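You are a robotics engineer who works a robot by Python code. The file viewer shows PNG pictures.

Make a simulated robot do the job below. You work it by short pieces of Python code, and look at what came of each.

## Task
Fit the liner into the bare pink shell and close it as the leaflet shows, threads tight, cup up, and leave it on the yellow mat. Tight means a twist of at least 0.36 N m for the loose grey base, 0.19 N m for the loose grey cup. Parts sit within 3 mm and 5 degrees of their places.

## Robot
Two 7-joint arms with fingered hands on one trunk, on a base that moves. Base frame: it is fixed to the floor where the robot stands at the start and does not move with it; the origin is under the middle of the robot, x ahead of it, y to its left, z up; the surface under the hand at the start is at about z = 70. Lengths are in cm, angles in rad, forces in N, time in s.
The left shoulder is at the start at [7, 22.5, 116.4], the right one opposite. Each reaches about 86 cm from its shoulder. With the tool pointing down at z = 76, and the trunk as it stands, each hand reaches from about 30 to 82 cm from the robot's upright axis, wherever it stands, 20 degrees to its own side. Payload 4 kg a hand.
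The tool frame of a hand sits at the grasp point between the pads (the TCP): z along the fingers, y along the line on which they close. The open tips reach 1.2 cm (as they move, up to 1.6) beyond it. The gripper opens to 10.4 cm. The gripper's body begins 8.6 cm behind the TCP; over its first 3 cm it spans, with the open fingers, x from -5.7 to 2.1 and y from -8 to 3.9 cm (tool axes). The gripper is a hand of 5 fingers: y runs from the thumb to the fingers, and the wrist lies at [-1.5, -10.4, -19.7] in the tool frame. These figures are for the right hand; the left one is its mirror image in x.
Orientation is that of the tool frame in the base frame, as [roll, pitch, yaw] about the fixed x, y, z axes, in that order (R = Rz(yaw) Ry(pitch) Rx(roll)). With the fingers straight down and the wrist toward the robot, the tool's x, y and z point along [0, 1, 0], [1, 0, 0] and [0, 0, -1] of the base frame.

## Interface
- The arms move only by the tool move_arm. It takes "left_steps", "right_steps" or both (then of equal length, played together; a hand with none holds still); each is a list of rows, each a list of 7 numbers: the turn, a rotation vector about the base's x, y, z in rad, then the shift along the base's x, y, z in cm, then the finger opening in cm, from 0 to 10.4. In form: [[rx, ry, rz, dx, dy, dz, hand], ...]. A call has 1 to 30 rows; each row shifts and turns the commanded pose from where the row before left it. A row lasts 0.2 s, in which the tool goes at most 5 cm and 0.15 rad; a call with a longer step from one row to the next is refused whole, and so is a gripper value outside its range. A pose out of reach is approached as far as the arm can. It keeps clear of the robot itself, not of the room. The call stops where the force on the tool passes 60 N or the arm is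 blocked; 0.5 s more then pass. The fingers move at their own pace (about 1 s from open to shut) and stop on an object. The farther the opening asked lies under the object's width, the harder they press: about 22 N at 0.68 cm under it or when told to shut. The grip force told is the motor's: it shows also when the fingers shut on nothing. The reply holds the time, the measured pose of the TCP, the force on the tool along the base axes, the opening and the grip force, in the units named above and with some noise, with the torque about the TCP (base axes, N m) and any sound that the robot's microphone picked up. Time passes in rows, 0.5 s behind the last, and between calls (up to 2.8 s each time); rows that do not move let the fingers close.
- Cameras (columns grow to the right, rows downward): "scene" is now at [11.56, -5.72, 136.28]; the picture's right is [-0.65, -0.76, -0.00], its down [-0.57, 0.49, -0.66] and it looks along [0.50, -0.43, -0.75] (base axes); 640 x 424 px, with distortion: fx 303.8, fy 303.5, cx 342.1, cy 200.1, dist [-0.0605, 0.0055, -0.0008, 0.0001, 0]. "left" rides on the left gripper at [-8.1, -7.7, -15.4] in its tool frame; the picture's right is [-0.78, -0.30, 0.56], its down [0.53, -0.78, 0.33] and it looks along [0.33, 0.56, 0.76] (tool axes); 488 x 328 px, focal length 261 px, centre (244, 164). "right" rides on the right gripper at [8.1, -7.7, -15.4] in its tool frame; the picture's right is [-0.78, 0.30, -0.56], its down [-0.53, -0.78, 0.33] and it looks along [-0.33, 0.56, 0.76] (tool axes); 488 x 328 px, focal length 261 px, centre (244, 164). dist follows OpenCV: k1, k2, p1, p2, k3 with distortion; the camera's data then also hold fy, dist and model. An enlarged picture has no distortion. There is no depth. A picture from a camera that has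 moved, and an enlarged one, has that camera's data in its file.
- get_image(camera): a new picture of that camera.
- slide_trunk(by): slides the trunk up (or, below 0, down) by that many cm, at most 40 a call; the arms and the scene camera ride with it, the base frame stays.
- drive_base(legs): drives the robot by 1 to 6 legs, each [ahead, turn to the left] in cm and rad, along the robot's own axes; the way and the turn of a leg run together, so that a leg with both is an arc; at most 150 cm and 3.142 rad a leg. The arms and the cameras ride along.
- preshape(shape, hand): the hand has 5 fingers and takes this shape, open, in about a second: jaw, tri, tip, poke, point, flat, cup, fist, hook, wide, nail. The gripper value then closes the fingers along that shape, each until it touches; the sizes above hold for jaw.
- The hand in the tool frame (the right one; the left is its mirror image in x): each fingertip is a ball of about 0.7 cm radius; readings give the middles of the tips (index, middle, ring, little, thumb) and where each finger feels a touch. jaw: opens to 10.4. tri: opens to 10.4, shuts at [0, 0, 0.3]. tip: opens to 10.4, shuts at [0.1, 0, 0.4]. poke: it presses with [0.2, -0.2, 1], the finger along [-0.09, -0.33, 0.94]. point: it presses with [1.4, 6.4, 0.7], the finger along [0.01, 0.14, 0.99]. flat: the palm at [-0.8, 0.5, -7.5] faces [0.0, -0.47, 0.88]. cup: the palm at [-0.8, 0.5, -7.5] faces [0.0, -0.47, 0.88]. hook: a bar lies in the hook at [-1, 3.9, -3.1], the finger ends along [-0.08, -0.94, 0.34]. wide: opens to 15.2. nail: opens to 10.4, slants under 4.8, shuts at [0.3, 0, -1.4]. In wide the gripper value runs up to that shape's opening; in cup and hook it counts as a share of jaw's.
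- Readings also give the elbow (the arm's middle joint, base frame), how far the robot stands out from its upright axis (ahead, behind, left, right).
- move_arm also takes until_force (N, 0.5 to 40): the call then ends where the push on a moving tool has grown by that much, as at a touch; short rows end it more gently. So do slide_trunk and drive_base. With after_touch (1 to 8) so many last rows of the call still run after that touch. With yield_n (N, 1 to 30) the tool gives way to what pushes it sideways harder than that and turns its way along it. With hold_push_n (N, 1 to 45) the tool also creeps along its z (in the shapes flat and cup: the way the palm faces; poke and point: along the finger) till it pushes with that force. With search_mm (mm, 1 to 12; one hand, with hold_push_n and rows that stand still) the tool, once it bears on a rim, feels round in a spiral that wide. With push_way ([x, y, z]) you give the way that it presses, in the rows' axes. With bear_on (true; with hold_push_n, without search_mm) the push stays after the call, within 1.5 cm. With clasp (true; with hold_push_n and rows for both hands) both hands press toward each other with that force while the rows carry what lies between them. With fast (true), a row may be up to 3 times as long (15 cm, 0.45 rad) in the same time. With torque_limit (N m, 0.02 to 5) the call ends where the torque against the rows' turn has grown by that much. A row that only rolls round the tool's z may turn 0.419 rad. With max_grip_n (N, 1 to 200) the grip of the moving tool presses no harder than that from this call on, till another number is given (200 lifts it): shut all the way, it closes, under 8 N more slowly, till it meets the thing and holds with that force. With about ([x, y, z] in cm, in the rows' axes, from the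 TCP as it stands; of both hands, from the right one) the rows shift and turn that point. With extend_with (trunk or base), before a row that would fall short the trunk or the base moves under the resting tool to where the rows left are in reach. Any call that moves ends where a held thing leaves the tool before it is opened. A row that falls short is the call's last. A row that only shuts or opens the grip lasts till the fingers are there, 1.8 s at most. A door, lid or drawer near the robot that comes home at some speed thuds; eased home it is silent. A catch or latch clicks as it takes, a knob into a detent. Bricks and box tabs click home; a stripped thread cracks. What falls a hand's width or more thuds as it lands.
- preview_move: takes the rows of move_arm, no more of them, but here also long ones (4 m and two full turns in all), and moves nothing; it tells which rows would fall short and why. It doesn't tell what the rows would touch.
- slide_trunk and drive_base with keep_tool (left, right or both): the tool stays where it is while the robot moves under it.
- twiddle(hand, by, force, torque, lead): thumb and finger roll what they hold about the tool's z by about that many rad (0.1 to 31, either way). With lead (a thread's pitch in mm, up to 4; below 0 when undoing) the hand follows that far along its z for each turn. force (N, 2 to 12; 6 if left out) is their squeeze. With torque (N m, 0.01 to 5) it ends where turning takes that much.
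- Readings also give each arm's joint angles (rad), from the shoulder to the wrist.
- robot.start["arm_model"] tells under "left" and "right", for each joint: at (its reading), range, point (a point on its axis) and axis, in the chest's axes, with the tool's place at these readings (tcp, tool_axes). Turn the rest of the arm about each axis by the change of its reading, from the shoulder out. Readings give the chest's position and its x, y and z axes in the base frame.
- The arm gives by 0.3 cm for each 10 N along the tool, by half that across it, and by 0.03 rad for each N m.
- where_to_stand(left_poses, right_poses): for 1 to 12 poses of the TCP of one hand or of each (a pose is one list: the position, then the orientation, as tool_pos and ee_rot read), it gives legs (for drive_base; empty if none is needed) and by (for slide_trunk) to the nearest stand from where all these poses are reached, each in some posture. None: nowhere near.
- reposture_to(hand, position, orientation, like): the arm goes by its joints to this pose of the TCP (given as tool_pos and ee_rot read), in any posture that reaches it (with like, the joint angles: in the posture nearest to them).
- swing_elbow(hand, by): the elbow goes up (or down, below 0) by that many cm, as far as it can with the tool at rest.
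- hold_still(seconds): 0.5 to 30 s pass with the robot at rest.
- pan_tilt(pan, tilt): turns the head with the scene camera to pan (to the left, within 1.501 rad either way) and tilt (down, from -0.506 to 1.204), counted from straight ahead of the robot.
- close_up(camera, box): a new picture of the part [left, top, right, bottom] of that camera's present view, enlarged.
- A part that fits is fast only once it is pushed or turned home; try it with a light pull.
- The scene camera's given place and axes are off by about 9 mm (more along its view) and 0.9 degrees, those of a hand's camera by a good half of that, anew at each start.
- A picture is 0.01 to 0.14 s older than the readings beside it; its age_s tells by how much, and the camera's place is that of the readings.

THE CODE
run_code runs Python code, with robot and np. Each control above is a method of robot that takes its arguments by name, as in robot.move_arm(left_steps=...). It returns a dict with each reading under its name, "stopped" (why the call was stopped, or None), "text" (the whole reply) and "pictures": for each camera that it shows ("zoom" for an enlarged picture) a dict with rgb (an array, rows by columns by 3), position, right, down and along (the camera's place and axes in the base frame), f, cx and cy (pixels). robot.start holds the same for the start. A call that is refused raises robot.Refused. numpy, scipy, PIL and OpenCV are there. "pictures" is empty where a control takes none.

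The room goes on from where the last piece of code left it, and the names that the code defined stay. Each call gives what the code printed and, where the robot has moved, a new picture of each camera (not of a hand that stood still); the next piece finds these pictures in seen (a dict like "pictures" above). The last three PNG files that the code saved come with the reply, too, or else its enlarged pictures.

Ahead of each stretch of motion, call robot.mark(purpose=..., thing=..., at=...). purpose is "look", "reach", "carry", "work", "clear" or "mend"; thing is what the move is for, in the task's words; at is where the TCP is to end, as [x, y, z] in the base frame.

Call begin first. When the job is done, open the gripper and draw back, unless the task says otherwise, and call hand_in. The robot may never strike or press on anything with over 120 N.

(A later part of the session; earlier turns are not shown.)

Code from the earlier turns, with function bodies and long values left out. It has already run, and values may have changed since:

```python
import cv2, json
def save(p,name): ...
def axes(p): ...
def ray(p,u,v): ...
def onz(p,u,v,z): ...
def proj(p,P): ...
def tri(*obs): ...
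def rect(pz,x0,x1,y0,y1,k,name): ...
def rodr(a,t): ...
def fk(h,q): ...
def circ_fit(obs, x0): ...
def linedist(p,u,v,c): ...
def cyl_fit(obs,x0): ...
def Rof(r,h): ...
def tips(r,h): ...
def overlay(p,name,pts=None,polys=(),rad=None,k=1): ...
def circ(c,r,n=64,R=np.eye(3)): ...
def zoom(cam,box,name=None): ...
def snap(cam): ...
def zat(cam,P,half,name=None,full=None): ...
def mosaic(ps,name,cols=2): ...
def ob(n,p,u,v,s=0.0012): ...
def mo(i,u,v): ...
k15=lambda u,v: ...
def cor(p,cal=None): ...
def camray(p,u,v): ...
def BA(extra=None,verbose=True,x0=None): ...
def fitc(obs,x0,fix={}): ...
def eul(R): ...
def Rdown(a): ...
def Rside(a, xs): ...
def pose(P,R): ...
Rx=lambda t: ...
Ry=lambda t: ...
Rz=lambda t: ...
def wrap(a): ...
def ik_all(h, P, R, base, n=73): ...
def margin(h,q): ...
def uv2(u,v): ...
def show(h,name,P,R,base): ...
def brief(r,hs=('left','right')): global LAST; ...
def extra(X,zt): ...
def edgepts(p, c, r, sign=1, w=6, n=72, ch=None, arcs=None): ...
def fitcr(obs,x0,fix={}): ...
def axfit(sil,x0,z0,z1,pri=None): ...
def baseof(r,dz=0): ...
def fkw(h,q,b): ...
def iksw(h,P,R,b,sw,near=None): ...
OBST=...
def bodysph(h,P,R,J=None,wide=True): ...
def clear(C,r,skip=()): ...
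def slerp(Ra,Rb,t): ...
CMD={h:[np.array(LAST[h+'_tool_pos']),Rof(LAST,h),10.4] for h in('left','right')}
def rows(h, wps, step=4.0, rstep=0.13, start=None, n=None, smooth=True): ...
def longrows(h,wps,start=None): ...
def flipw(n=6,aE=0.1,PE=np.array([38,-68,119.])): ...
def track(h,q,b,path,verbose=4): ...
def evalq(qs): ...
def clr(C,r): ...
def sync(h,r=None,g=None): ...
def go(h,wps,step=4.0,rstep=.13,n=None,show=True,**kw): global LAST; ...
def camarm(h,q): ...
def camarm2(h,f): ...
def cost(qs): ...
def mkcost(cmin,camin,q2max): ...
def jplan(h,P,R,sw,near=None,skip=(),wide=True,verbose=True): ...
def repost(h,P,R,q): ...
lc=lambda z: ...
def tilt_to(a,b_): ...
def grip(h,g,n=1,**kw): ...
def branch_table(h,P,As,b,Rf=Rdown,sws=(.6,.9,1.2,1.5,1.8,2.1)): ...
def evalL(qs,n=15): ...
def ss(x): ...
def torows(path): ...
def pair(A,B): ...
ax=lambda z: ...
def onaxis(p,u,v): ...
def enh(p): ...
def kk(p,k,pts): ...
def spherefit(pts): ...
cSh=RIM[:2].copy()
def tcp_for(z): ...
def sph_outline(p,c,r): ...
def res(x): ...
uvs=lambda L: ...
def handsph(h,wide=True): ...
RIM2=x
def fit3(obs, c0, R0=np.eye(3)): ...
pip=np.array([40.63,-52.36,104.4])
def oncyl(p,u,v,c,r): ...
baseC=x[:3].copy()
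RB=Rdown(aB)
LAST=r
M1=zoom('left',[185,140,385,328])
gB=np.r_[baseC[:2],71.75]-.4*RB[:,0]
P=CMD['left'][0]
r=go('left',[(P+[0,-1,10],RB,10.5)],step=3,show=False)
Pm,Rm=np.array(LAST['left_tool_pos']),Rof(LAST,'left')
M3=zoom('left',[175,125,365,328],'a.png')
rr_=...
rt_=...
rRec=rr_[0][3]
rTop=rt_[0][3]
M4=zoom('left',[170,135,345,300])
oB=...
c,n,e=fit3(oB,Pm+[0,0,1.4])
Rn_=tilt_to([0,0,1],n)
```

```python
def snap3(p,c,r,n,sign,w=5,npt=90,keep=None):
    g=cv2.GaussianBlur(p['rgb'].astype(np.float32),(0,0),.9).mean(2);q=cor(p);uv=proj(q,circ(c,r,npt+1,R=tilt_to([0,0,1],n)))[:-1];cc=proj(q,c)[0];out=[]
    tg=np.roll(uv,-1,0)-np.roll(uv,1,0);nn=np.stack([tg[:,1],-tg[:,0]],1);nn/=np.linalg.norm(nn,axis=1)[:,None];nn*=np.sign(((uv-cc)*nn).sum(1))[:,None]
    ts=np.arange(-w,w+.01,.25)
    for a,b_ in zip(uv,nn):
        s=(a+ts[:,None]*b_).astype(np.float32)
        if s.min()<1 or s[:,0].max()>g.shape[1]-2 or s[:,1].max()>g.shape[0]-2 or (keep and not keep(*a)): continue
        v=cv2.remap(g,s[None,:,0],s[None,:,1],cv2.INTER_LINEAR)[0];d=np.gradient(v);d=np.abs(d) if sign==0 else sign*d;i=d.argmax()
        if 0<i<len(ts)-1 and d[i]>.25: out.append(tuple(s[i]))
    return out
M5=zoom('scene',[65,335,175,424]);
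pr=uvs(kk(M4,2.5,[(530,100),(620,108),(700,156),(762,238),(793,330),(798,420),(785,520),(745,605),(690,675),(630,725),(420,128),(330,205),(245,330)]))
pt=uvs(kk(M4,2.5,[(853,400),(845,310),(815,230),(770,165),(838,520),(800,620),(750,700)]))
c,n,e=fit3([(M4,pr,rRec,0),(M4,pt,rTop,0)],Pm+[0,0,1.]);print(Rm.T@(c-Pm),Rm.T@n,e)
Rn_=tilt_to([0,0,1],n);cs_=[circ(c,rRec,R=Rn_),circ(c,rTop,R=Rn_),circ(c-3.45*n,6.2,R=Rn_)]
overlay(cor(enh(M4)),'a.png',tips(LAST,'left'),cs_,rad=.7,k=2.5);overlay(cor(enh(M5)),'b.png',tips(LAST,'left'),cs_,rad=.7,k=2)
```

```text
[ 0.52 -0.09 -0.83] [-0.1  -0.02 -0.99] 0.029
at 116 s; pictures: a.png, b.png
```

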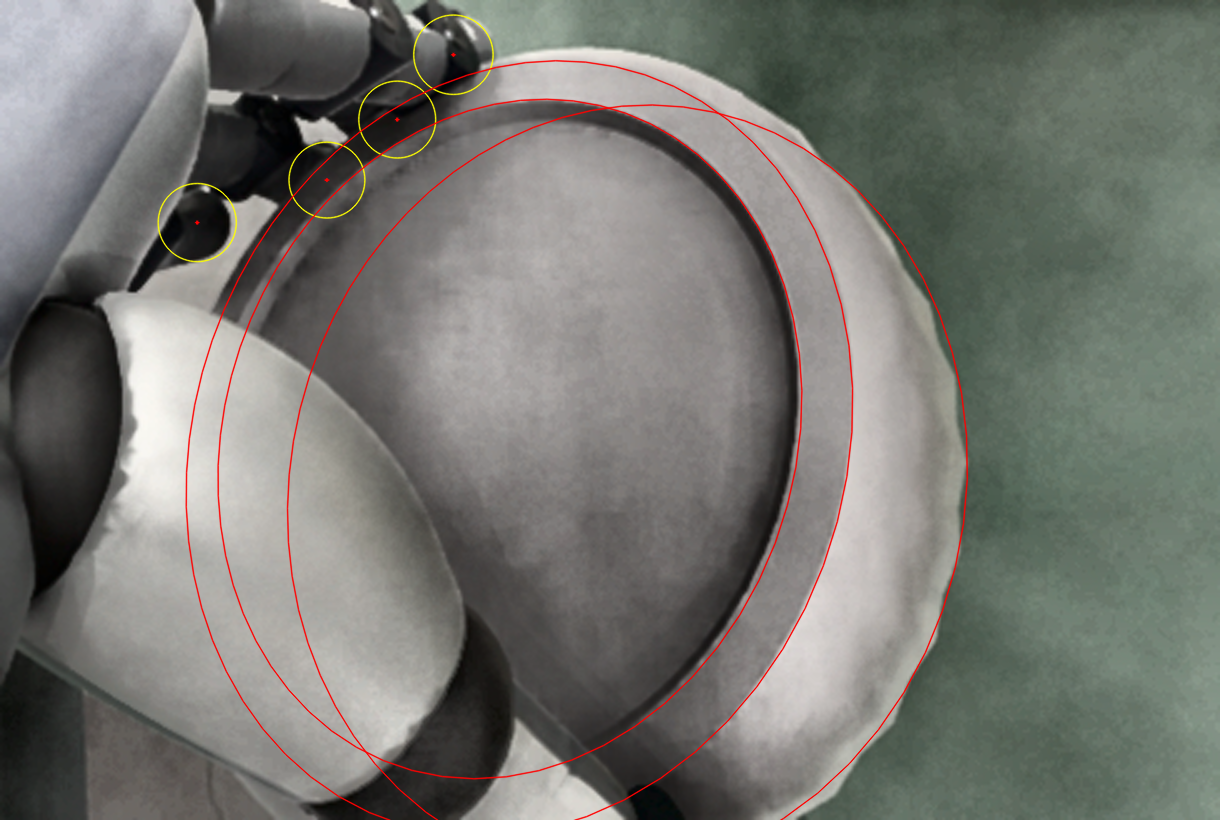

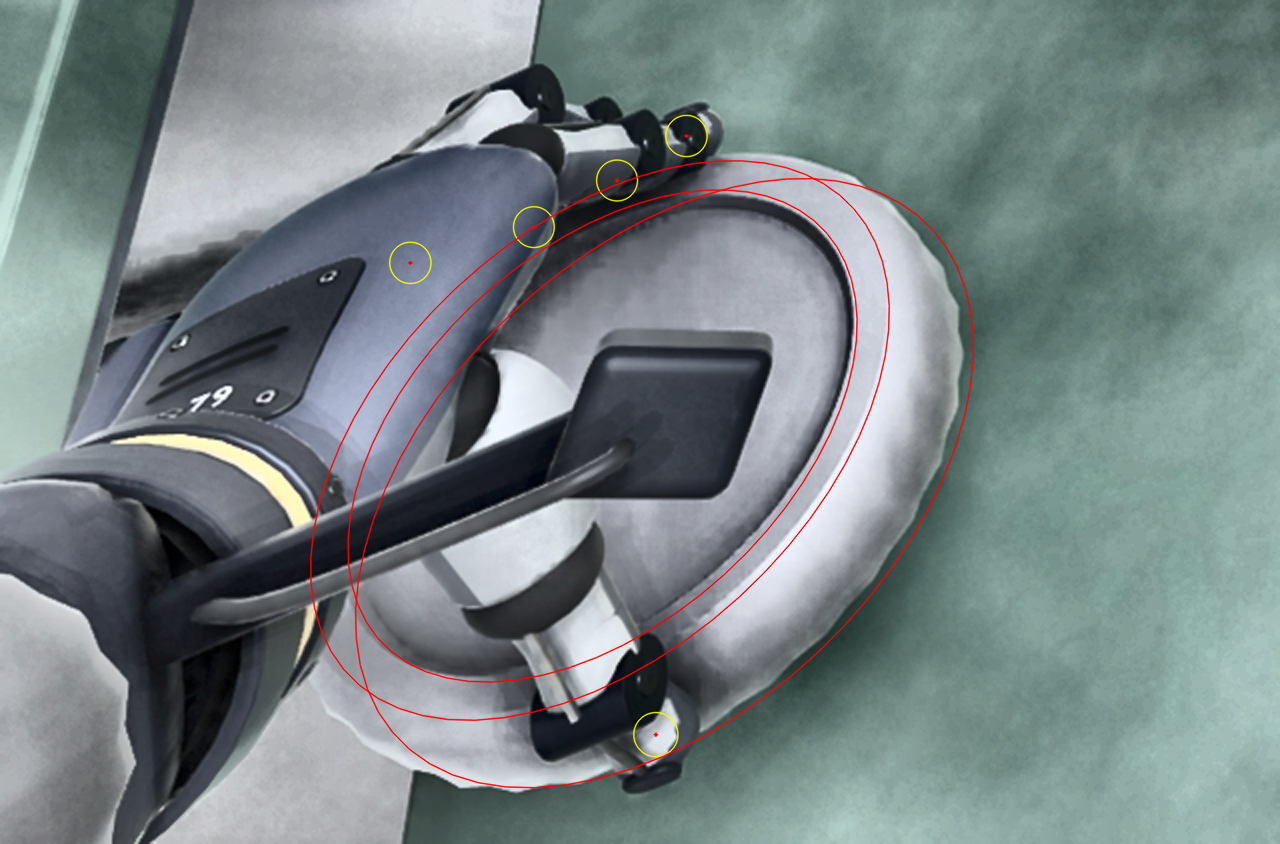

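```python
sr=uvs(kk(M5,2,[(720,195),(790,208),(835,255),(853,320),(835,410),(780,500),(700,590),(480,675),(400,650),(365,590)]))
stp=uvs(kk(M5,2,[(884,300),(865,410),(810,510),(740,590)]))
sl=uvs(kk(M5,2,[(960,340),(940,460),(880,570),(800,660),(520,790),(440,780),(360,740)]))
ll=uvs(kk(M4,2.5,[(930,305),(965,455),(940,620),(890,725)]))
for o_ in([(M5,sr,rRec,0),(M5,stp,rTop,0)],[(M4,pr,rRec,0),(M4,pt,rTop,0),(M5,sr,rRec,0),(M5,stp,rTop,0)],[(M4,pr,rRec,0),(M4,pt,rTop,0),(M5,sr,rRec,0),(M5,stp,rTop,0),(M5,sl,6.2,-3.2),(M4,ll,6.2,-3.2)]):
    c,n,e=fit3(o_,Pm+[0,0,1.]);print(Rm.T@(c-Pm),Rm.T@n,e)
b=baseof(LAST);branch_table('left',[*cSh,104],np.arange(.2,-2.7,-.35),b,sws=(1.3,1.7,2.1))
```

```text
[1.13 0.54 0.5 ] [-0.07 -0.01 -1.  ] 0.022
[ 0.43 -0.23 -1.1 ] [-0.08  0.01 -1.  ] 0.045
[ 0.46 -0.2  -1.1 ] [-0.1   0.01 -0.99] 0.053
a= 0.20 |  | !(1.1,-1.9,2.2)c14 !(-2.0,1.9,-0.9)c14 |  
a=-0.15 | !(0.7,-1.9,1.8)c15 !(-2.4,1.9,-1.4)c15 | (1.0,-1.7,2.0)c15 (-2.1,1.7,-1.2)c15 | !(1.3,-1.5,2.1)c15 !(-1.8,1.5,-1.1)c15 
a=-0.50 | (0.7,-1.7,1.5)c15 (-2.4,1.7,-1.6)c15 | (1.0,-1.5,1.7)c16 (-2.2,1.5,-1.4)c16 | (1.2,-1.2,1.8)c16 (-1.9,1.2,-1.3)c16 
a=-0.85 | (0.8,-1.5,1.2)c15 (-2.4,1.5,-2.0)c15 | (1.0,-1.3,1.4)c16 (-2.2,1.3,-1.7)c16 | (1.2,-1.0,1.6)c16 (-2.0,1.0,-1.6)c16 
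a=-1.20 | (0.9,-1.3,0.8)c15 (-2.3,1.3,-2.3)c15 | (1.1,-1.0,1.0)c15 (-2.1,1.0,-2.1)c15 | (1.2,-0.8,1.2)c15 (-1.9,0.8,-2.0)c15 
a=-1.55 | (1.1,-1.1,0.4)c14 (-2.0,1.1,-2.8)c14 | (1.3,-0.9,0.5)c14 (-1.8,0.9,-2.6)c14 | (1.5,-0.6,0.6)c14 (-1.6,0.6,-2.6)c14 
a=-1.90 | (1.4,-1.1,-0.1)c12 !(-1.7,1.1,3.0)c12 | (1.7,-0.8,-0.1)c13 !(-1.4,0.8,3.0)c13 | (2.1,-0.5,-0.3)c13 (-1.0,0.5,2.9)c13 
a=-2.25 | (1.7,-1.2,-0.6)c10 (-1.4,1.2,2.5)c10 | (2.1,-0.9,-0.7)c11 (-1.1,0.9,2.4)c11 | (2.5,-0.7,-1.0)c11 (-0.6,0.7,2.2)c11 
a=-2.60 | (1.9,-1.4,-1.1)c8 (-1.3,1.4,2.1)c8 | (2.3,-1.2,-1.2)c8 (-0.9,1.2,2.0)c8 | (2.7,-1.0,-1.4)c9 (-0.5,1.0,1.8)c9
at 116 s; pictures: none, as the robot has not moved
```

```python
BS=dict(c=np.array([.45,-.2,-1.1]),n=np.array([-.08,.01,-1.])/np.linalg.norm([-.08,.01,-1.]))
def Rlev(a):
    R=Rdown(a);return tilt_to(R@BS['n'],[0,0,1])@R
Kz2=zat('scene',pip,8);x=RIM2.copy()
for it in range(3):x,e=fitcr([(Kz2,edgepts(Kz2,x[:3],x[3],1,[22,8,4][it]))],x,{2:RIM2[2]})
print('rim',x,e);overlay(cor(Kz2),'a.png',None,[circ(x[:3],x[3])]);RIM3=x
a0=-0.55;RS0=Rlev(a0);hov=np.r_[x[:2],105.6+3.45]-RS0@BS['c'];print(hov)
sync('left',g=10.5)
wl=[(np.array([56,-18,99]),RB,10.5),(np.array([46,-40,109.5]),RS0,10.5),(hov+[0,0,.8],RS0,10.5),(hov,RS0,10.5)]
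rw,path=rows('left',wl,step=3.5);qq=track('left',LAST['left_joint angles'],b,path,4)
OBST['shell']=(*x[:2],6.1,70,102.3)
print([clear(circ(P+R@BS['c']-[0,0,3.45],6.2,12),np.zeros(12)) for P,R,g in path])
print(robot.preview_move(left_steps=rw)['text'])
```

```text
rim [ 40.92 -52.48 102.27   5.6 ] 0.01
[ 40.82 -53.04 107.99]
0 [ 1.28  1.19 -2.14  2.07  0.15 -0.87  1.75] err 0.0 E [ 42.91  21.49 120.99]
4 [ 1.55  1.1  -2.04  2.26  0.54 -1.13  1.6 ] err 0.0 E [ 45.63  18.9  124.72]
8 [ 1.7   0.84 -1.88  2.28  0.83 -1.31  1.63] err 0.0 E [ 49.89  11.43 128.39]
12 [ 1.76  0.5  -1.74  2.16  1.01 -1.38  1.68] err 0.0 E [ 52.03   0.49 131.4 ]
16 [ 1.77  0.11 -1.67  1.87  1.07 -1.41  1.7 ] err 0.0 E [ 50.07 -12.05 132.3 ]
18 [ 1.74 -0.07 -1.68  1.68  1.06 -1.4   1.7 ] err 0.0 E [ 47.69 -17.59 131.38]
[(9.5, 'table'), (12.4, 'table'), (15.3, 'table'), (17.9, 'leaf'), (18.6, 'leaf'), (19.2, 'leaf'), (19.8, 'leaf'), (20.4, 'leaf'), (19.6, 'shell'), (16.5, 'shell'), (13.4, 'shell'), (10.3, 'shell'), (7.6, 'shell'), (5.5, 'shell'), (4.6, 'shell'), (4.6, 'shell'), (4.4, 'shell'), (4.1, 'shell'), (3.3, 'shell')]
every row is in reach
left fingertips at the last pose, as now bent (base frame): [[46.0, -57.0, 108.1], [46.8, -55.5, 107.6], [47.3, -53.9, 107.8], [47.6, -52.1, 109.3], [35.0, -49.7, 108.1]]
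at 116 s; pictures: scene, a.png
```

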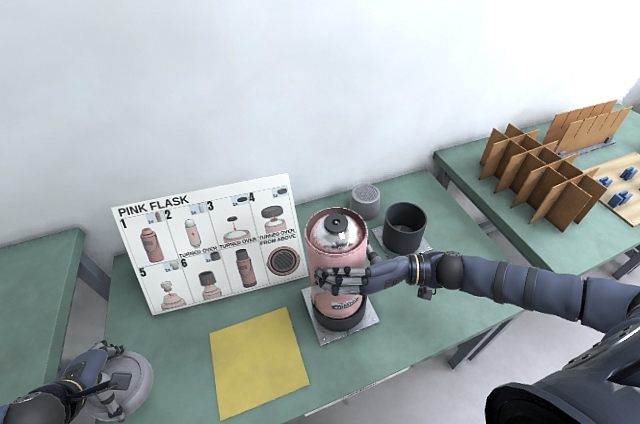

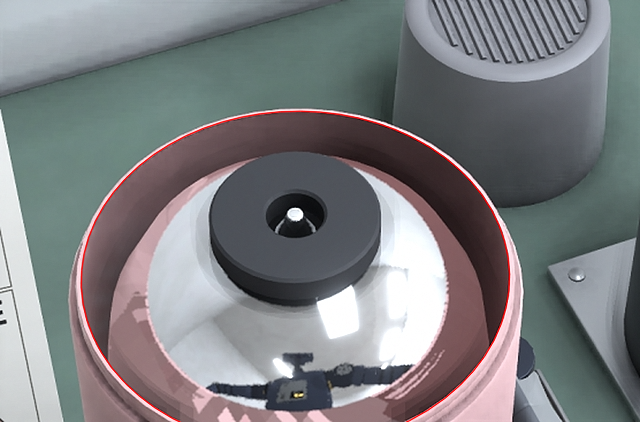

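```python
robot.mark(purpose='carry',thing='grey base',at=[float(a) for a in hov-[0,0,3.4]])
r=go('left',wl,step=3.5,show=False);brief(r)
Pm,Rm=np.array(LAST['left_tool_pos']),Rof(LAST,'left');c=Pm+Rm@BS['c'];n=Rm@BS['n'];Rn_=tilt_to([0,0,1],n)
cs_=[circ(c,rRec,R=Rn_),circ(c,rTop,R=Rn_),circ(c-3.45*n,6.2,R=Rn_),circ(RIM3[:3],5.75)]
N1=zat('scene',c-[0,0,3.5],11);N2=zoom('left',[170,135,385,328]);N3=snap('right')
overlay(cor(N1),'a.png',None,cs_,k=2);overlay(cor(enh(N2)),'b.png',None,cs_,k=2.5);overlay(cor(N3),'c.png',None,cs_,k=2.5)
```

```text
> left joints allow a turn about the tool's z of: [2.618, -0.873]
left pos [40.89, -53.14, 108.06] rot [3.132, 0.08, 1.024] F [-0.1, -0.5, -0.3] T [0.0, 0.02, 0.01] w 10.99 g 15.6
   q [1.712, -0.072, -1.649, 1.67, 1.04, -1.428, 1.684] E [47.63, -17.64, 130.4] {'left_shape': 'wide', 'left_fingertips': [[-0.6, 6.34, 0.11], [1.11, 6.3, 0.18], [2.71, 5.89, 0.05], [4.26, 5.29, -1.77], [0.01, -6.77, -0.25]], 'left_touch': [[-0.58, 5.79, -0.31], [1.08, 5.77, 0.2], [2.61, 5.45, -0.08], None, [-0.09, -6.19, -0.79]], "left joints allow a turn about the tool's z of": [2.618, -0.873]}
right pos [40.19, -52.87, 93.81] rot [-2.266, 1.569, -2.164] F [-2.7, -2.3, 1.9] T [-0.16, 0.05, -0.04] w 11.64 g 22.0
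   q [0.047, 1.044, -0.696, 1.813, -0.159, 0.654, -0.675] E [-5.81, -69.33, 108.13] {'right_shape': 'wide', 'right_fingertips': [[0.52, 6.57, -0.21], [-1.07, 6.53, -0.02], [-2.8, 6.39, -0.16], [-4.4, 6.12, -2.09], [-0.18, -6.18, 0.02]], 'right_touch': [[0.95, 5.44, -2.78], [-1.09, 6.1, 0.04], [-2.79, 6.04, -0.06], [-4.34, 5.48, -2.17], [-0.07, -5.69, 0.11]]}
t 120.7 base [4.56, -19.15, -0.386] chest [4.44, -19.43, 125.97]
at 121 s; pictures: scene, left, a.png, b.png, c.png
```

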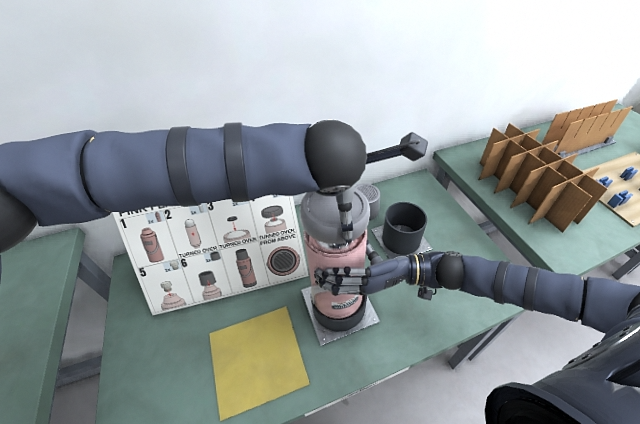

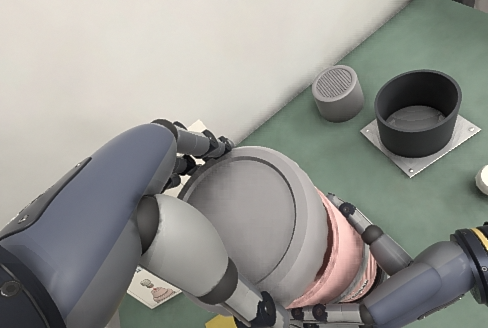

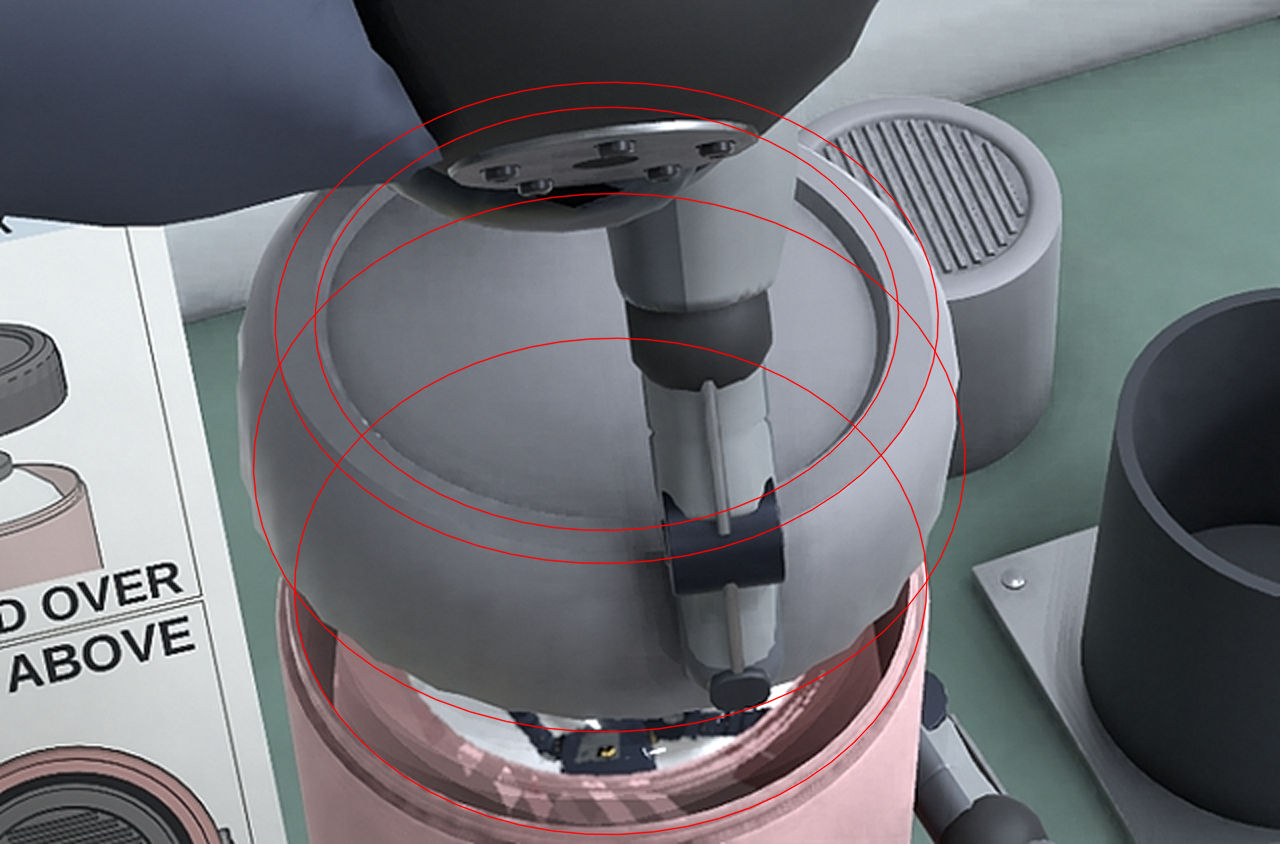

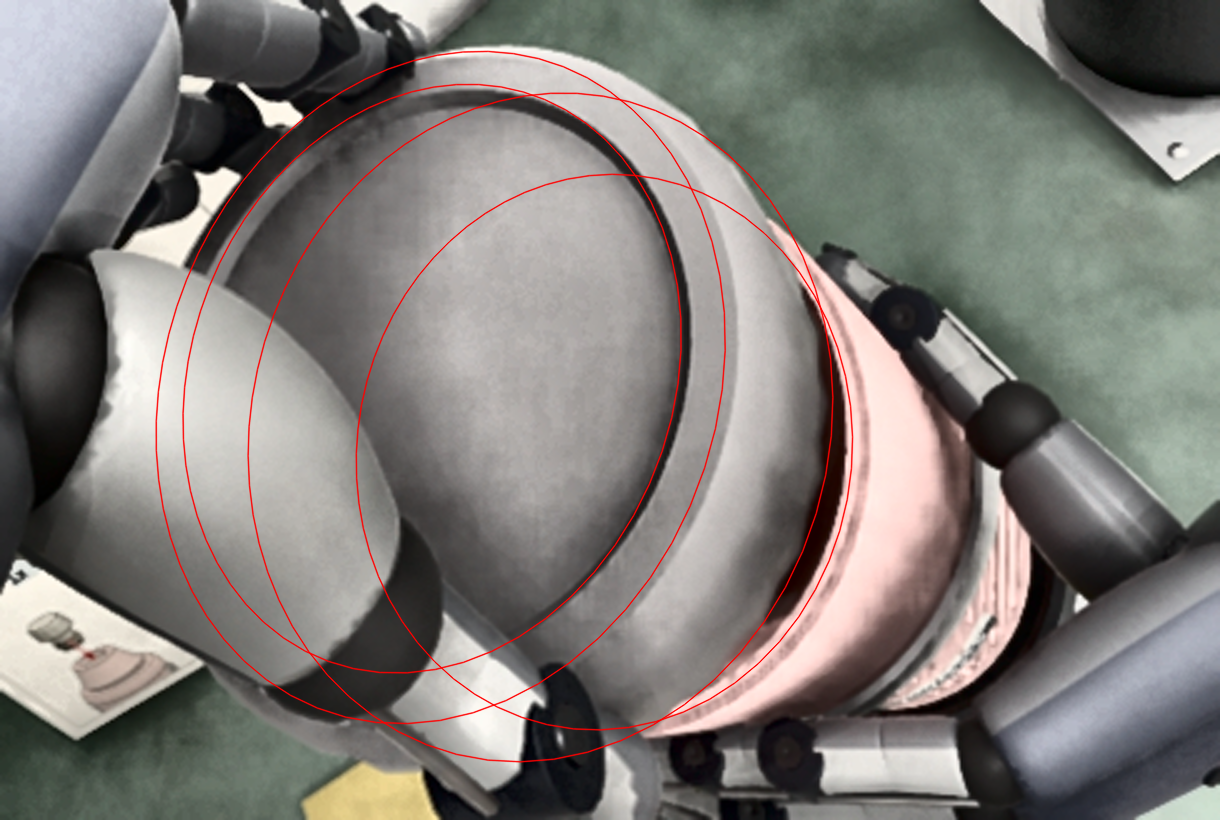

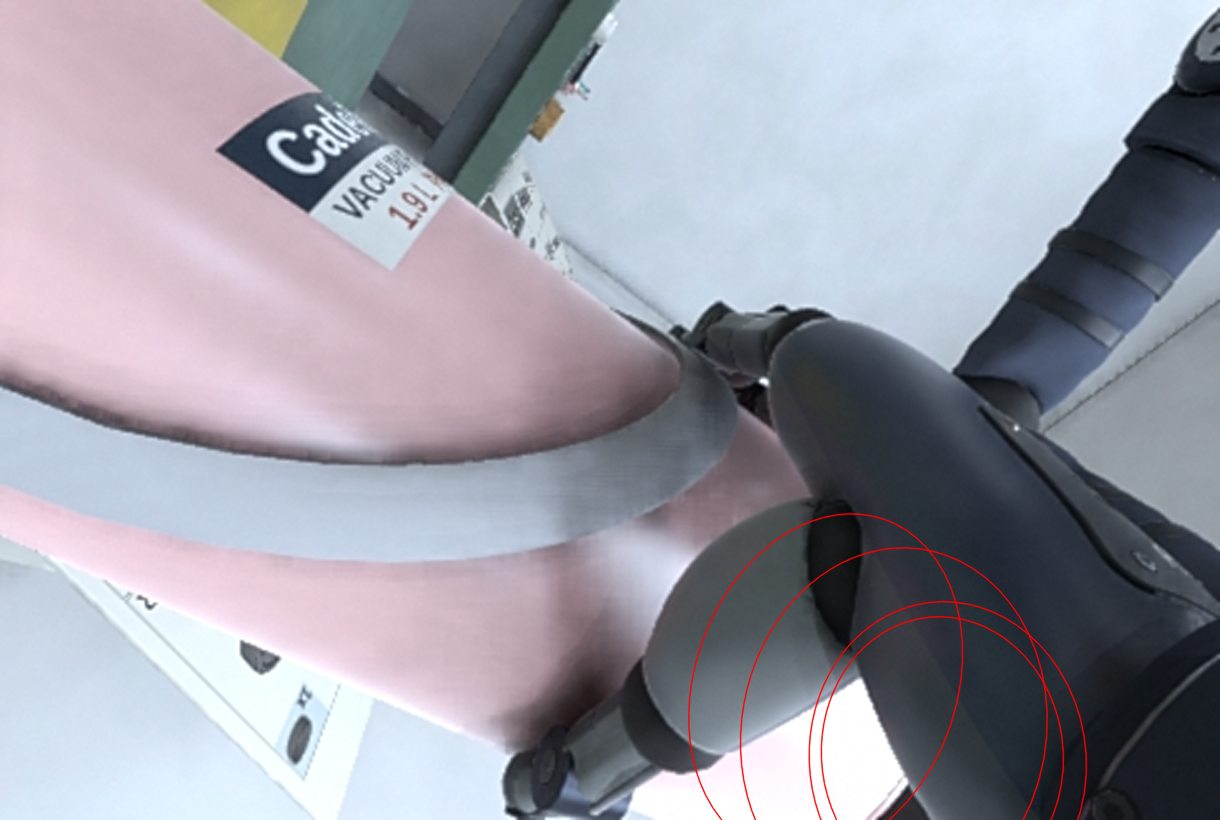

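```python
sr=uvs(kk(N1,2,[(395,190),(345,235),(318,305),(330,375),(380,440),(470,498),(580,520),(790,475),(850,430),(890,330),(870,245),(797,178)]))
pr=uvs(kk(N2,2.5,[(470,90),(570,112),(645,180),(688,300),(682,420),(640,520),(580,592),(530,622),(360,115),(270,185),(205,275)]))
pt=uvs(kk(N2,2.5,[(737,330),(720,220),(725,440),(680,550),(620,625)]))
sl=uvs(kk(N1,2,[(255,520),(310,620),(430,690),(560,718),(800,675),(870,620),(935,530)]));ll=uvs(kk(N2,2.5,[(800,280),(828,400),(805,530),(760,630)]))
for o_ in([(N1,sr,rRec,0),(N2,pr,rRec,0),(N2,pt,rTop,0)],[(N1,sr,rRec,0),(N2,pr,rRec,0),(N2,pt,rTop,0),(N1,sl,6.15,-3.3),(N2,ll,6.15,-3.3)]):
    c,n,e=fit3(o_,Pm+[0,0,1.]);print(c,n*100,'bottom',c-3.4*n,'tool',Rm.T@(c-Pm),Rm.T@n,e)
N4=zat('scene',RIM3[:3],8);N5=zat('left',RIM3[:3],9)
r1=snap3(N4,RIM3[:3]+[.1,-.1,0],5.6,[0,0,1],1,10,keep=lambda u,v:v>235);r2=snap3(N5,RIM3[:3]+[.1,-.1,0],5.6,[0,0,1],1,6,keep=lambda u,v:u>330 and v>90)
print(fitcr([(N4,r1)],RIM3,{2:102.27,3:5.6}),fitcr([(N5,r2)],RIM3,{2:102.27,3:5.63}));x,e=fitcr([(N4,r1),(N5,r2)],RIM3,{3:5.6});print(x,e)
Rn_=tilt_to([0,0,1],n);cs_=[circ(c,rRec,R=Rn_),circ(c-3.3*n,6.15,R=Rn_),circ(x[:3],5.6)]
overlay(cor(N4),'a.png',None,cs_,k=2);overlay(cor(N5),'b.png',None,cs_,k=2.5)
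```

```text
[ 41.01 -52.64 108.98] [-3.1  -7.67 99.66] bottom [ 41.11 -52.38 105.59] tool [ 0.41 -0.15 -0.96] [-0.16  0.02 -0.99] 0.064
[ 40.99 -52.63 109.01] [-2.57 -7.5  99.69] bottom [ 41.08 -52.37 105.62] tool [ 0.41 -0.17 -0.98] [-0.16  0.03 -0.99] 0.073
(array([ 41.04, -52.37, 102.27,   5.6 ]), 0.009) (array([ 40.94, -52.53, 102.27,   5.63]), 0.005)
[ 40.92 -52.27 102.5    5.6 ] 0.013
at 121 s; pictures: a.png, b.png
```

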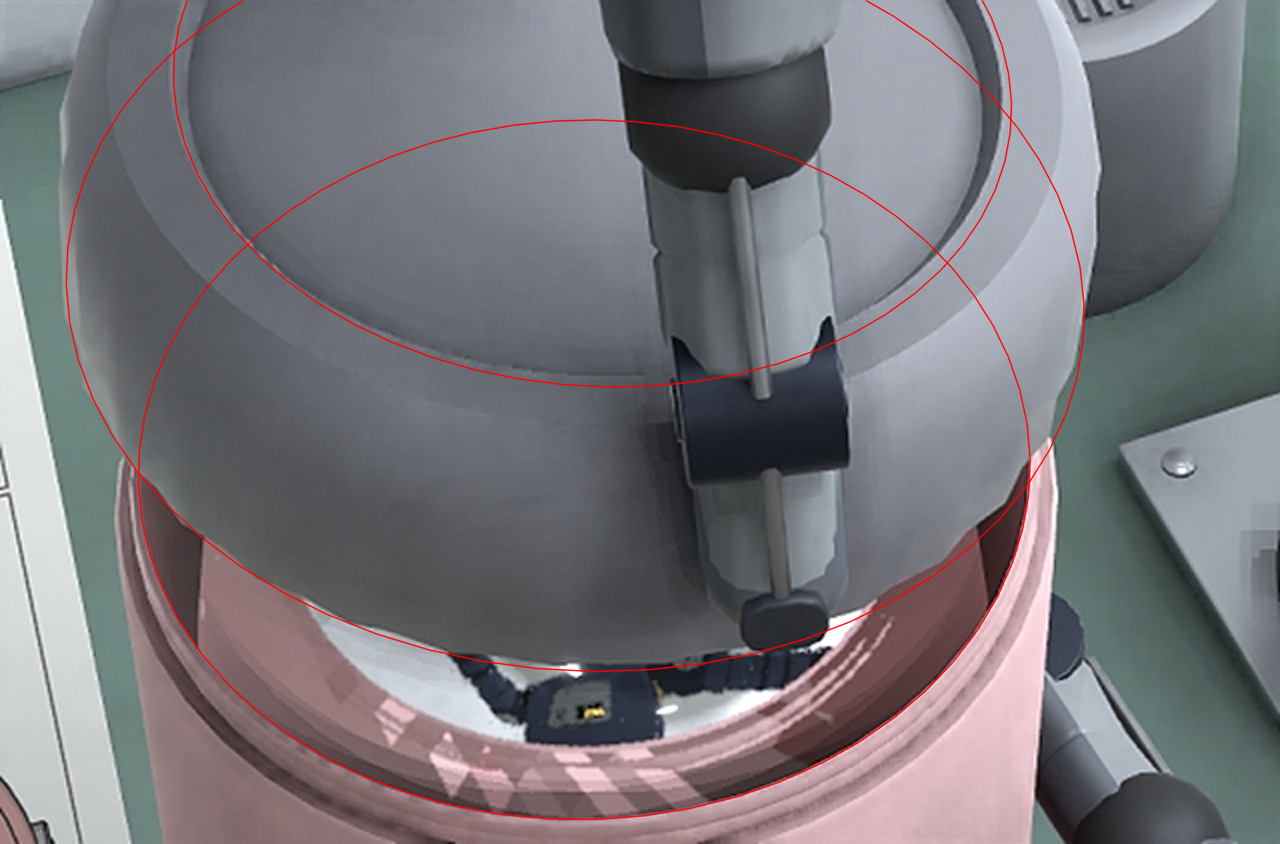

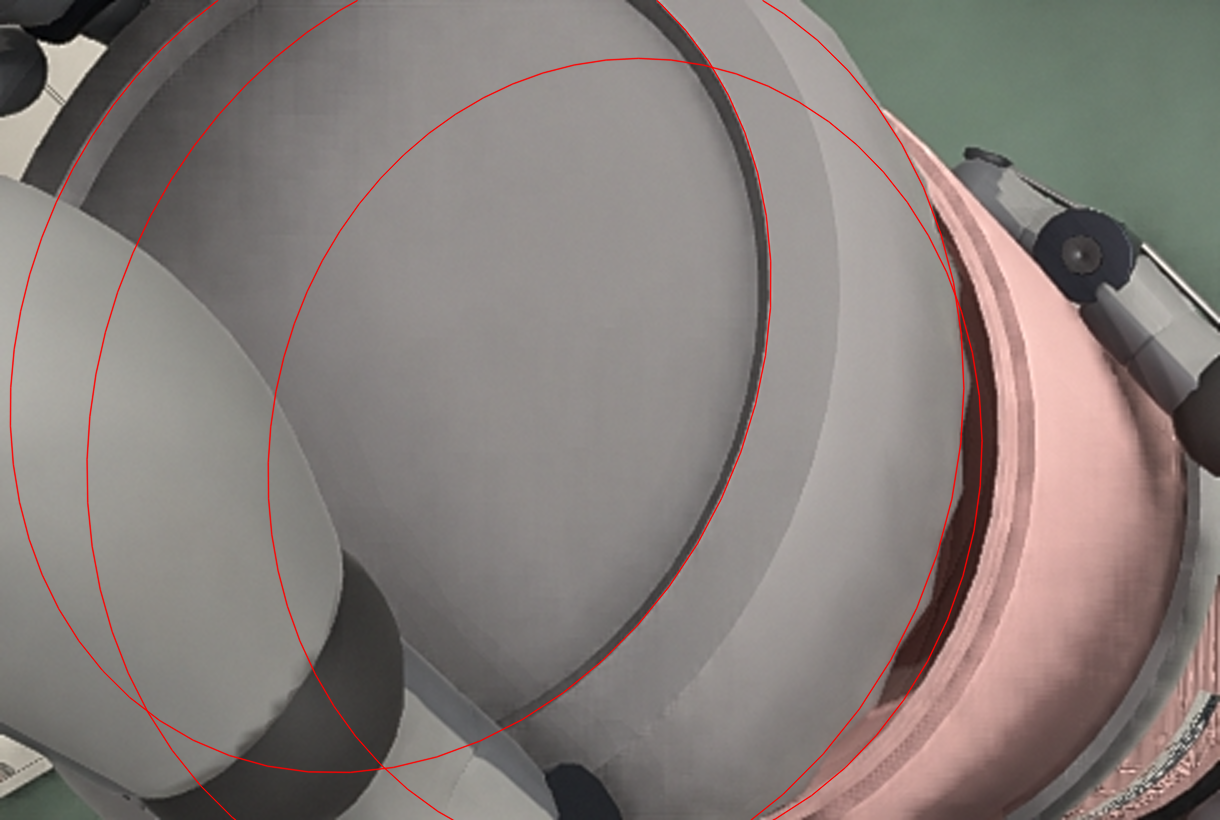

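```python
BS=dict(c=Rm.T@(c-Pm),n=Rm.T@n);sync('left')
axS=np.array([41.0,-52.42]);RS0=tilt_to(n,[0.005,0.005,1])@Rm
def ptop(z): return np.r_[axS,z]-RS0@BS['c']
go('left',[(ptop(103.6+3.4),RS0,10.5)],n=4,show=False)
go('left',[(ptop(101.0+3.4),RS0,10.5)],step=.3,until_force=4);brief(LAST,('right',))
Pm,Rm=np.array(LAST['left_tool_pos']),Rof(LAST,'left');print('top',Pm+Rm@BS['c'])
N4=zat('scene',np.r_[axS,102.5],9.5,'a.png');N5=zat('left',np.r_[axS,102.5],9.5,'b.png')
```

```text
STOPPED: stopped in row 8 (left hand): the force on the tool changed by as much as was asked; the commanded pose now lies on the row's line, as far along as the tool got
  > left joints allow a turn about the tool's z of: [2.793, -1.047]
  > stopped in row 8 (left hand): the force on the tool changed by as much as was asked; the commanded pose now lies on the row's line, as far along as the tool got
left pos [40.76, -53.12, 104.44] rot [3.106, 0.165, 1.021] F [0.0, -0.8, -0.4] T [-0.21, -0.12, 0.03] w 11.0 g 16.2
   q [1.581, -0.023, -1.649, 1.73, 0.871, -1.393, 1.744] E [48.94, -16.26, 125.9] {'left_shape': 'wide', 'left_fingertips': [[-0.6, 6.34, 0.11], [1.0, 6.18, 0.16], [2.73, 6.06, 0.17], [4.26, 5.29, -1.77], [-0.03, -6.71, -0.21]], 'left_touch': [[-0.46, 5.74, -0.2], [1.06, 5.94, 0.19], [2.52, 5.5, -0.11], None, [0.06, -6.25, -0.77]], "left joints allow a turn about the tool's z of": [2.793, -1.047]}
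t 124.1 base [4.56, -19.15, -0.386] chest [4.32, -19.3, 125.58]
STOPPED: stopped in row 8 (left hand): the force on the tool changed by as much as was asked; the commanded pose now lies on the row's line, as far along as the tool got
  > left joints allow a turn about the tool's z of: [2.793, -1.047]
  > stopped in row 8 (left hand): the force on the tool changed by as much as was asked; the commanded pose now lies on the row's line, as far along as the tool got
right pos [40.19, -52.84, 93.7] rot [-1.462, 1.565, -1.36] F [-1.7, -0.6, 2.6] T [-0.08, 0.02, -0.03] w 11.65 g 22.7
   q [0.044, 1.052, -0.691, 1.824, -0.155, 0.649, -0.675] E [-6.24, -69.68, 108.08] {'right_shape': 'wide', 'right_fingertips': [[0.52, 6.57, -0.21], [-1.07, 6.53, -0.02], [-2.8, 6.39, -0.16], [-4.39, 6.06, -2.06], [0.02, -6.28, 0.01]], 'right_touch': [[1.04, 5.54, -2.75], [-1.1, 6.0, 0.1], [-2.81, 6.05, -0.02], [-4.36, 5.4, -2.18], [-0.06, -5.69, 0.04]]}
t 124.1 base [4.56, -19.15, -0.386] chest [4.32, -19.3, 125.58]
top [ 40.88 -52.53 105.34]
at 124 s; pictures: scene, left, a.png, b.png
```

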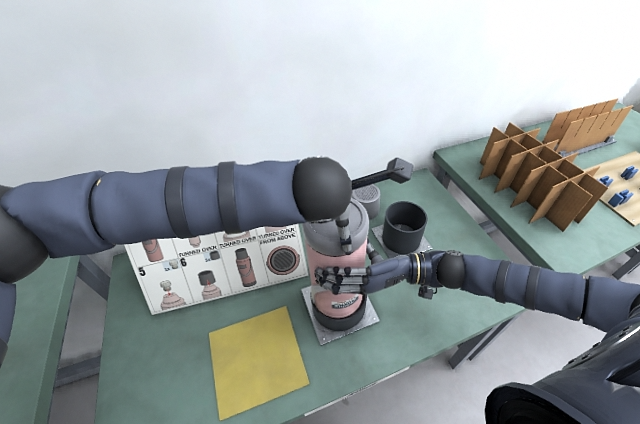

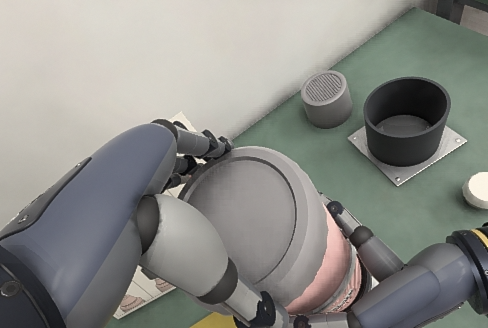

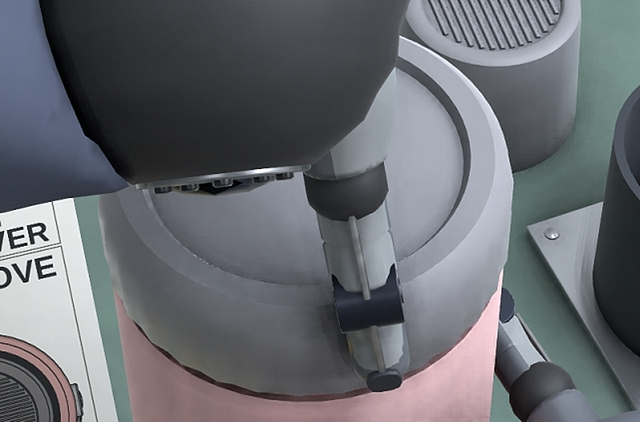

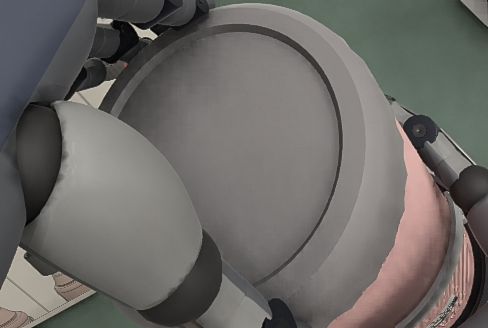

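```python
robot.mark(purpose='work',thing='grey base',at=[40.8,-53.1,104])
r=robot.move_arm(left_steps=[[0,0,0,0,0,0,10.5]]*5,hold_push_n=6,push_way=[0,0,-1]);brief(r);sync('left')
Pm,Rm=np.array(LAST['left_tool_pos']),Rof(LAST,'left');print('top',Pm+Rm@BS['c'])
N4=zat('scene',np.r_[axS,102.5],9.5,'a.png');N5=zoom('left',[170,135,385,328])
c=Pm+Rm@BS['c'];n=Rm@BS['n']
for w_ in(7,4):
    pr=snap3(N5,c,rRec,n,1,w_,keep=lambda u,v:(u>170 and v<235));pr2=snap3(N5,c,rRec,n,-1,w_,keep=lambda u,v:(u<135 and v<105))
    c,n,e=fit3([(N5,pr+pr2,rRec,0)],c);print(c,n*100,e,Rm.T@n)
overlay(cor(enh(N5)),'b.png',None,[circ(c,rRec,R=tilt_to([0,0,1],n))],k=2)
```

```text
> left joints allow a turn about the tool's z of: [2.793, -1.047]
left pos [40.73, -53.13, 104.4] rot [3.105, 0.167, 1.021] F [0.4, -1.8, 4.8] T [-0.18, -0.18, 0.0] w 10.99 g 15.6
   q [1.58, -0.021, -1.651, 1.733, 0.866, -1.395, 1.747] E [49.03, -16.23, 125.86] {'left_mean force': [0.07, -1.4, 4.96], 'left_shape': 'wide', 'left_fingertips': [[-0.6, 6.34, 0.11], [1.04, 6.35, 0.21], [2.69, 5.94, 0.04], [4.26, 5.29, -1.77], [-0.03, -6.71, -0.21]], 'left_touch': [[-0.67, 5.73, -0.21], [1.0, 5.89, 0.25], [2.48, 5.52, -0.03], None, [0.06, -6.09, -0.72]], "left joints allow a turn about the tool's z of": [2.793, -1.047]}
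right pos [40.15, -52.82, 93.69] rot [-1.179, 1.565, -1.077] F [-3.2, -0.3, 0.8] T [-0.12, -0.02, 0.04] w 11.59 g 21.9
   q [0.042, 1.052, -0.689, 1.822, -0.155, 0.651, -0.677] E [-6.24, -69.68, 108.08] {'right_mean force': [-2.45, -0.09, 0.62], 'right_shape': 'wide', 'right_fingertips': [[0.52, 6.57, -0.21], [-1.09, 6.56, 0.12], [-2.8, 6.39, -0.16], [-4.43, 5.95, -2.09], [0.02, -6.28, 0.01]], 'right_touch': [[0.97, 5.57, -2.65], [-1.09, 6.01, 0.24], [-2.82, 5.98, -0.05], [-4.39, 5.4, -2.12], [-0.04, -5.64, 0.06]]}
t 125.5 base [4.56, -19.15, -0.386] chest [4.29, -19.28, 125.58]
top [ 40.85 -52.54 105.29]
[ 40.98 -52.52 105.58] [  0.13  -0.29 100.  ] 0.007 [-0.17  0.04 -0.99]
[ 40.99 -52.52 105.58] [  0.11  -0.59 100.  ] 0.008 [-0.17  0.04 -0.98]
at 126 s; pictures: scene, a.png, b.png
```

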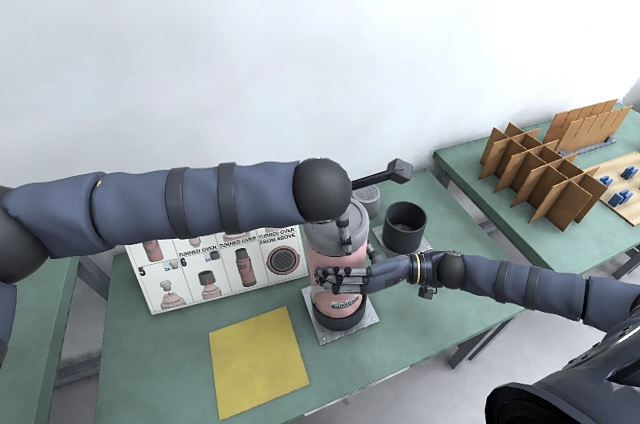

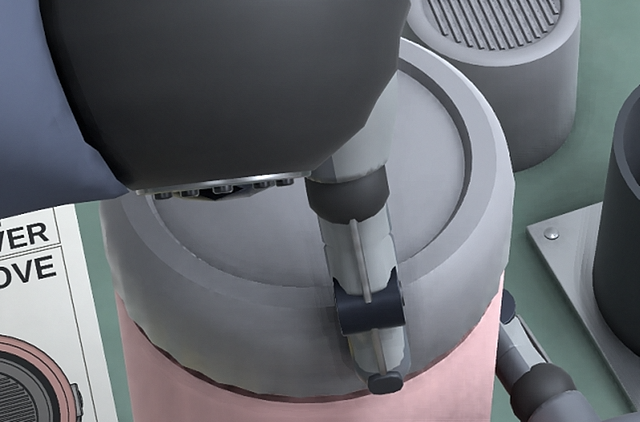

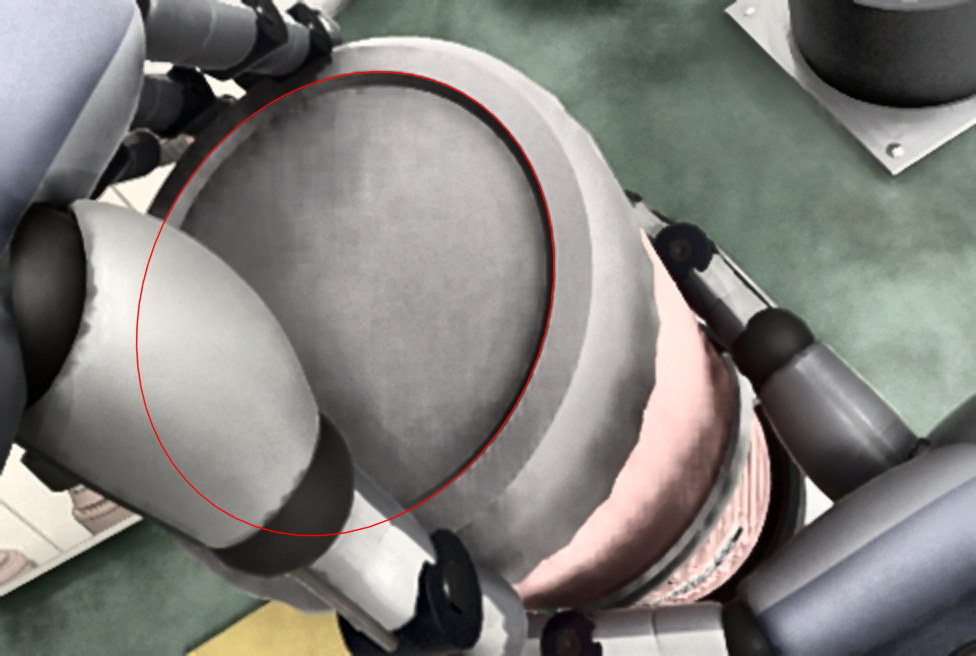

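```python
axS=np.array([40.98,-52.5])
def turn(h,ang,g,axis,step=.13,dz=0.,**kw):
    n=int(np.ceil(abs(ang)/step));P=np.array(LAST[h+'_tool_pos']);ab=[float(axis[0]-P[0]),float(axis[1]-P[1]),0.]
    rw=[[0,0,float(ang/n),0,0,float(dz/n),float(g)]]*n
    r=robot.move_arm(**{h+'_steps':rw},about=ab,**kw);brief(r);sync(h,g=g);return r
def yaw(h):
    y=Rof(LAST,h)[:,1];return np.arctan2(y[1],y[0])
print(robot.preview_move(left_steps=[[0,0,-.2,0,0,0,10.5]]*8)['text'])
r=turn('left',-1.6,10.5,axS,hold_push_n=4,push_way=[0,0,-1],torque_limit=.25);print(yaw('left'))
N4=zat('scene',np.r_[axS,102.5],9.5,'a.png')
```

```text
every row is in reach
left fingertips at the last pose, as now bent (base frame): [[36.8, -58.0, 104.2], [38.1, -58.8, 103.9], [39.7, -59.5, 103.7], [41.7, -59.9, 105.2], [44.4, -47.4, 104.1]]
  > left joints allow a turn about the tool's z of: [0.873, -2.269]
left pos [40.29, -52.3, 104.47] rot [3.098, 0.164, -0.584] F [0.4, -3.4, 3.8] T [-0.22, 0.26, 0.01] w 11.0 g 16.3
   q [1.407, 0.033, -1.408, 1.262, 1.871, -1.164, -0.583] E [49.41, -14.15, 120.47] {'left_shape': 'wide', 'left_fingertips': [[-0.55, 6.39, -0.03], [1.16, 6.36, 0.24], [2.8, 5.95, -0.01], [4.26, 5.29, -1.77], [0.04, -6.67, -0.22]], 'left_touch': [[-0.51, 5.91, -0.22], [1.14, 5.97, 0.16], [2.57, 5.66, -0.09], None, [0.0, -6.05, -0.68]], "left joints allow a turn about the tool's z of": [0.873, -2.269]}
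right pos [40.06, -52.71, 93.53] rot [-1.415, 1.567, -1.313] F [-4.9, 2.1, -0.1] T [-0.05, -0.01, -0.02] w 11.53 g 21.8
   q [0.04, 1.052, -0.689, 1.824, -0.155, 0.651, -0.677] E [-6.31, -69.46, 108.21] {'right_shape': 'wide', 'right_fingertips': [[0.52, 6.57, -0.21], [-1.09, 6.56, 0.12], [-2.8, 6.36, -0.11], [-4.43, 5.95, -2.09], [0.02, -6.28, 0.01]], 'right_touch': [[1.0, 5.42, -2.69], [-1.13, 5.97, 0.13], [-2.68, 6.02, -0.05], [-4.45, 5.37, -2.07], [0.04, -5.69, 0.09]]}
t 128.6 base [4.56, -19.15, -0.386] chest [4.31, -19.31, 125.58]
-2.147674744651118
at 129 s; pictures: scene, left, a.png
```

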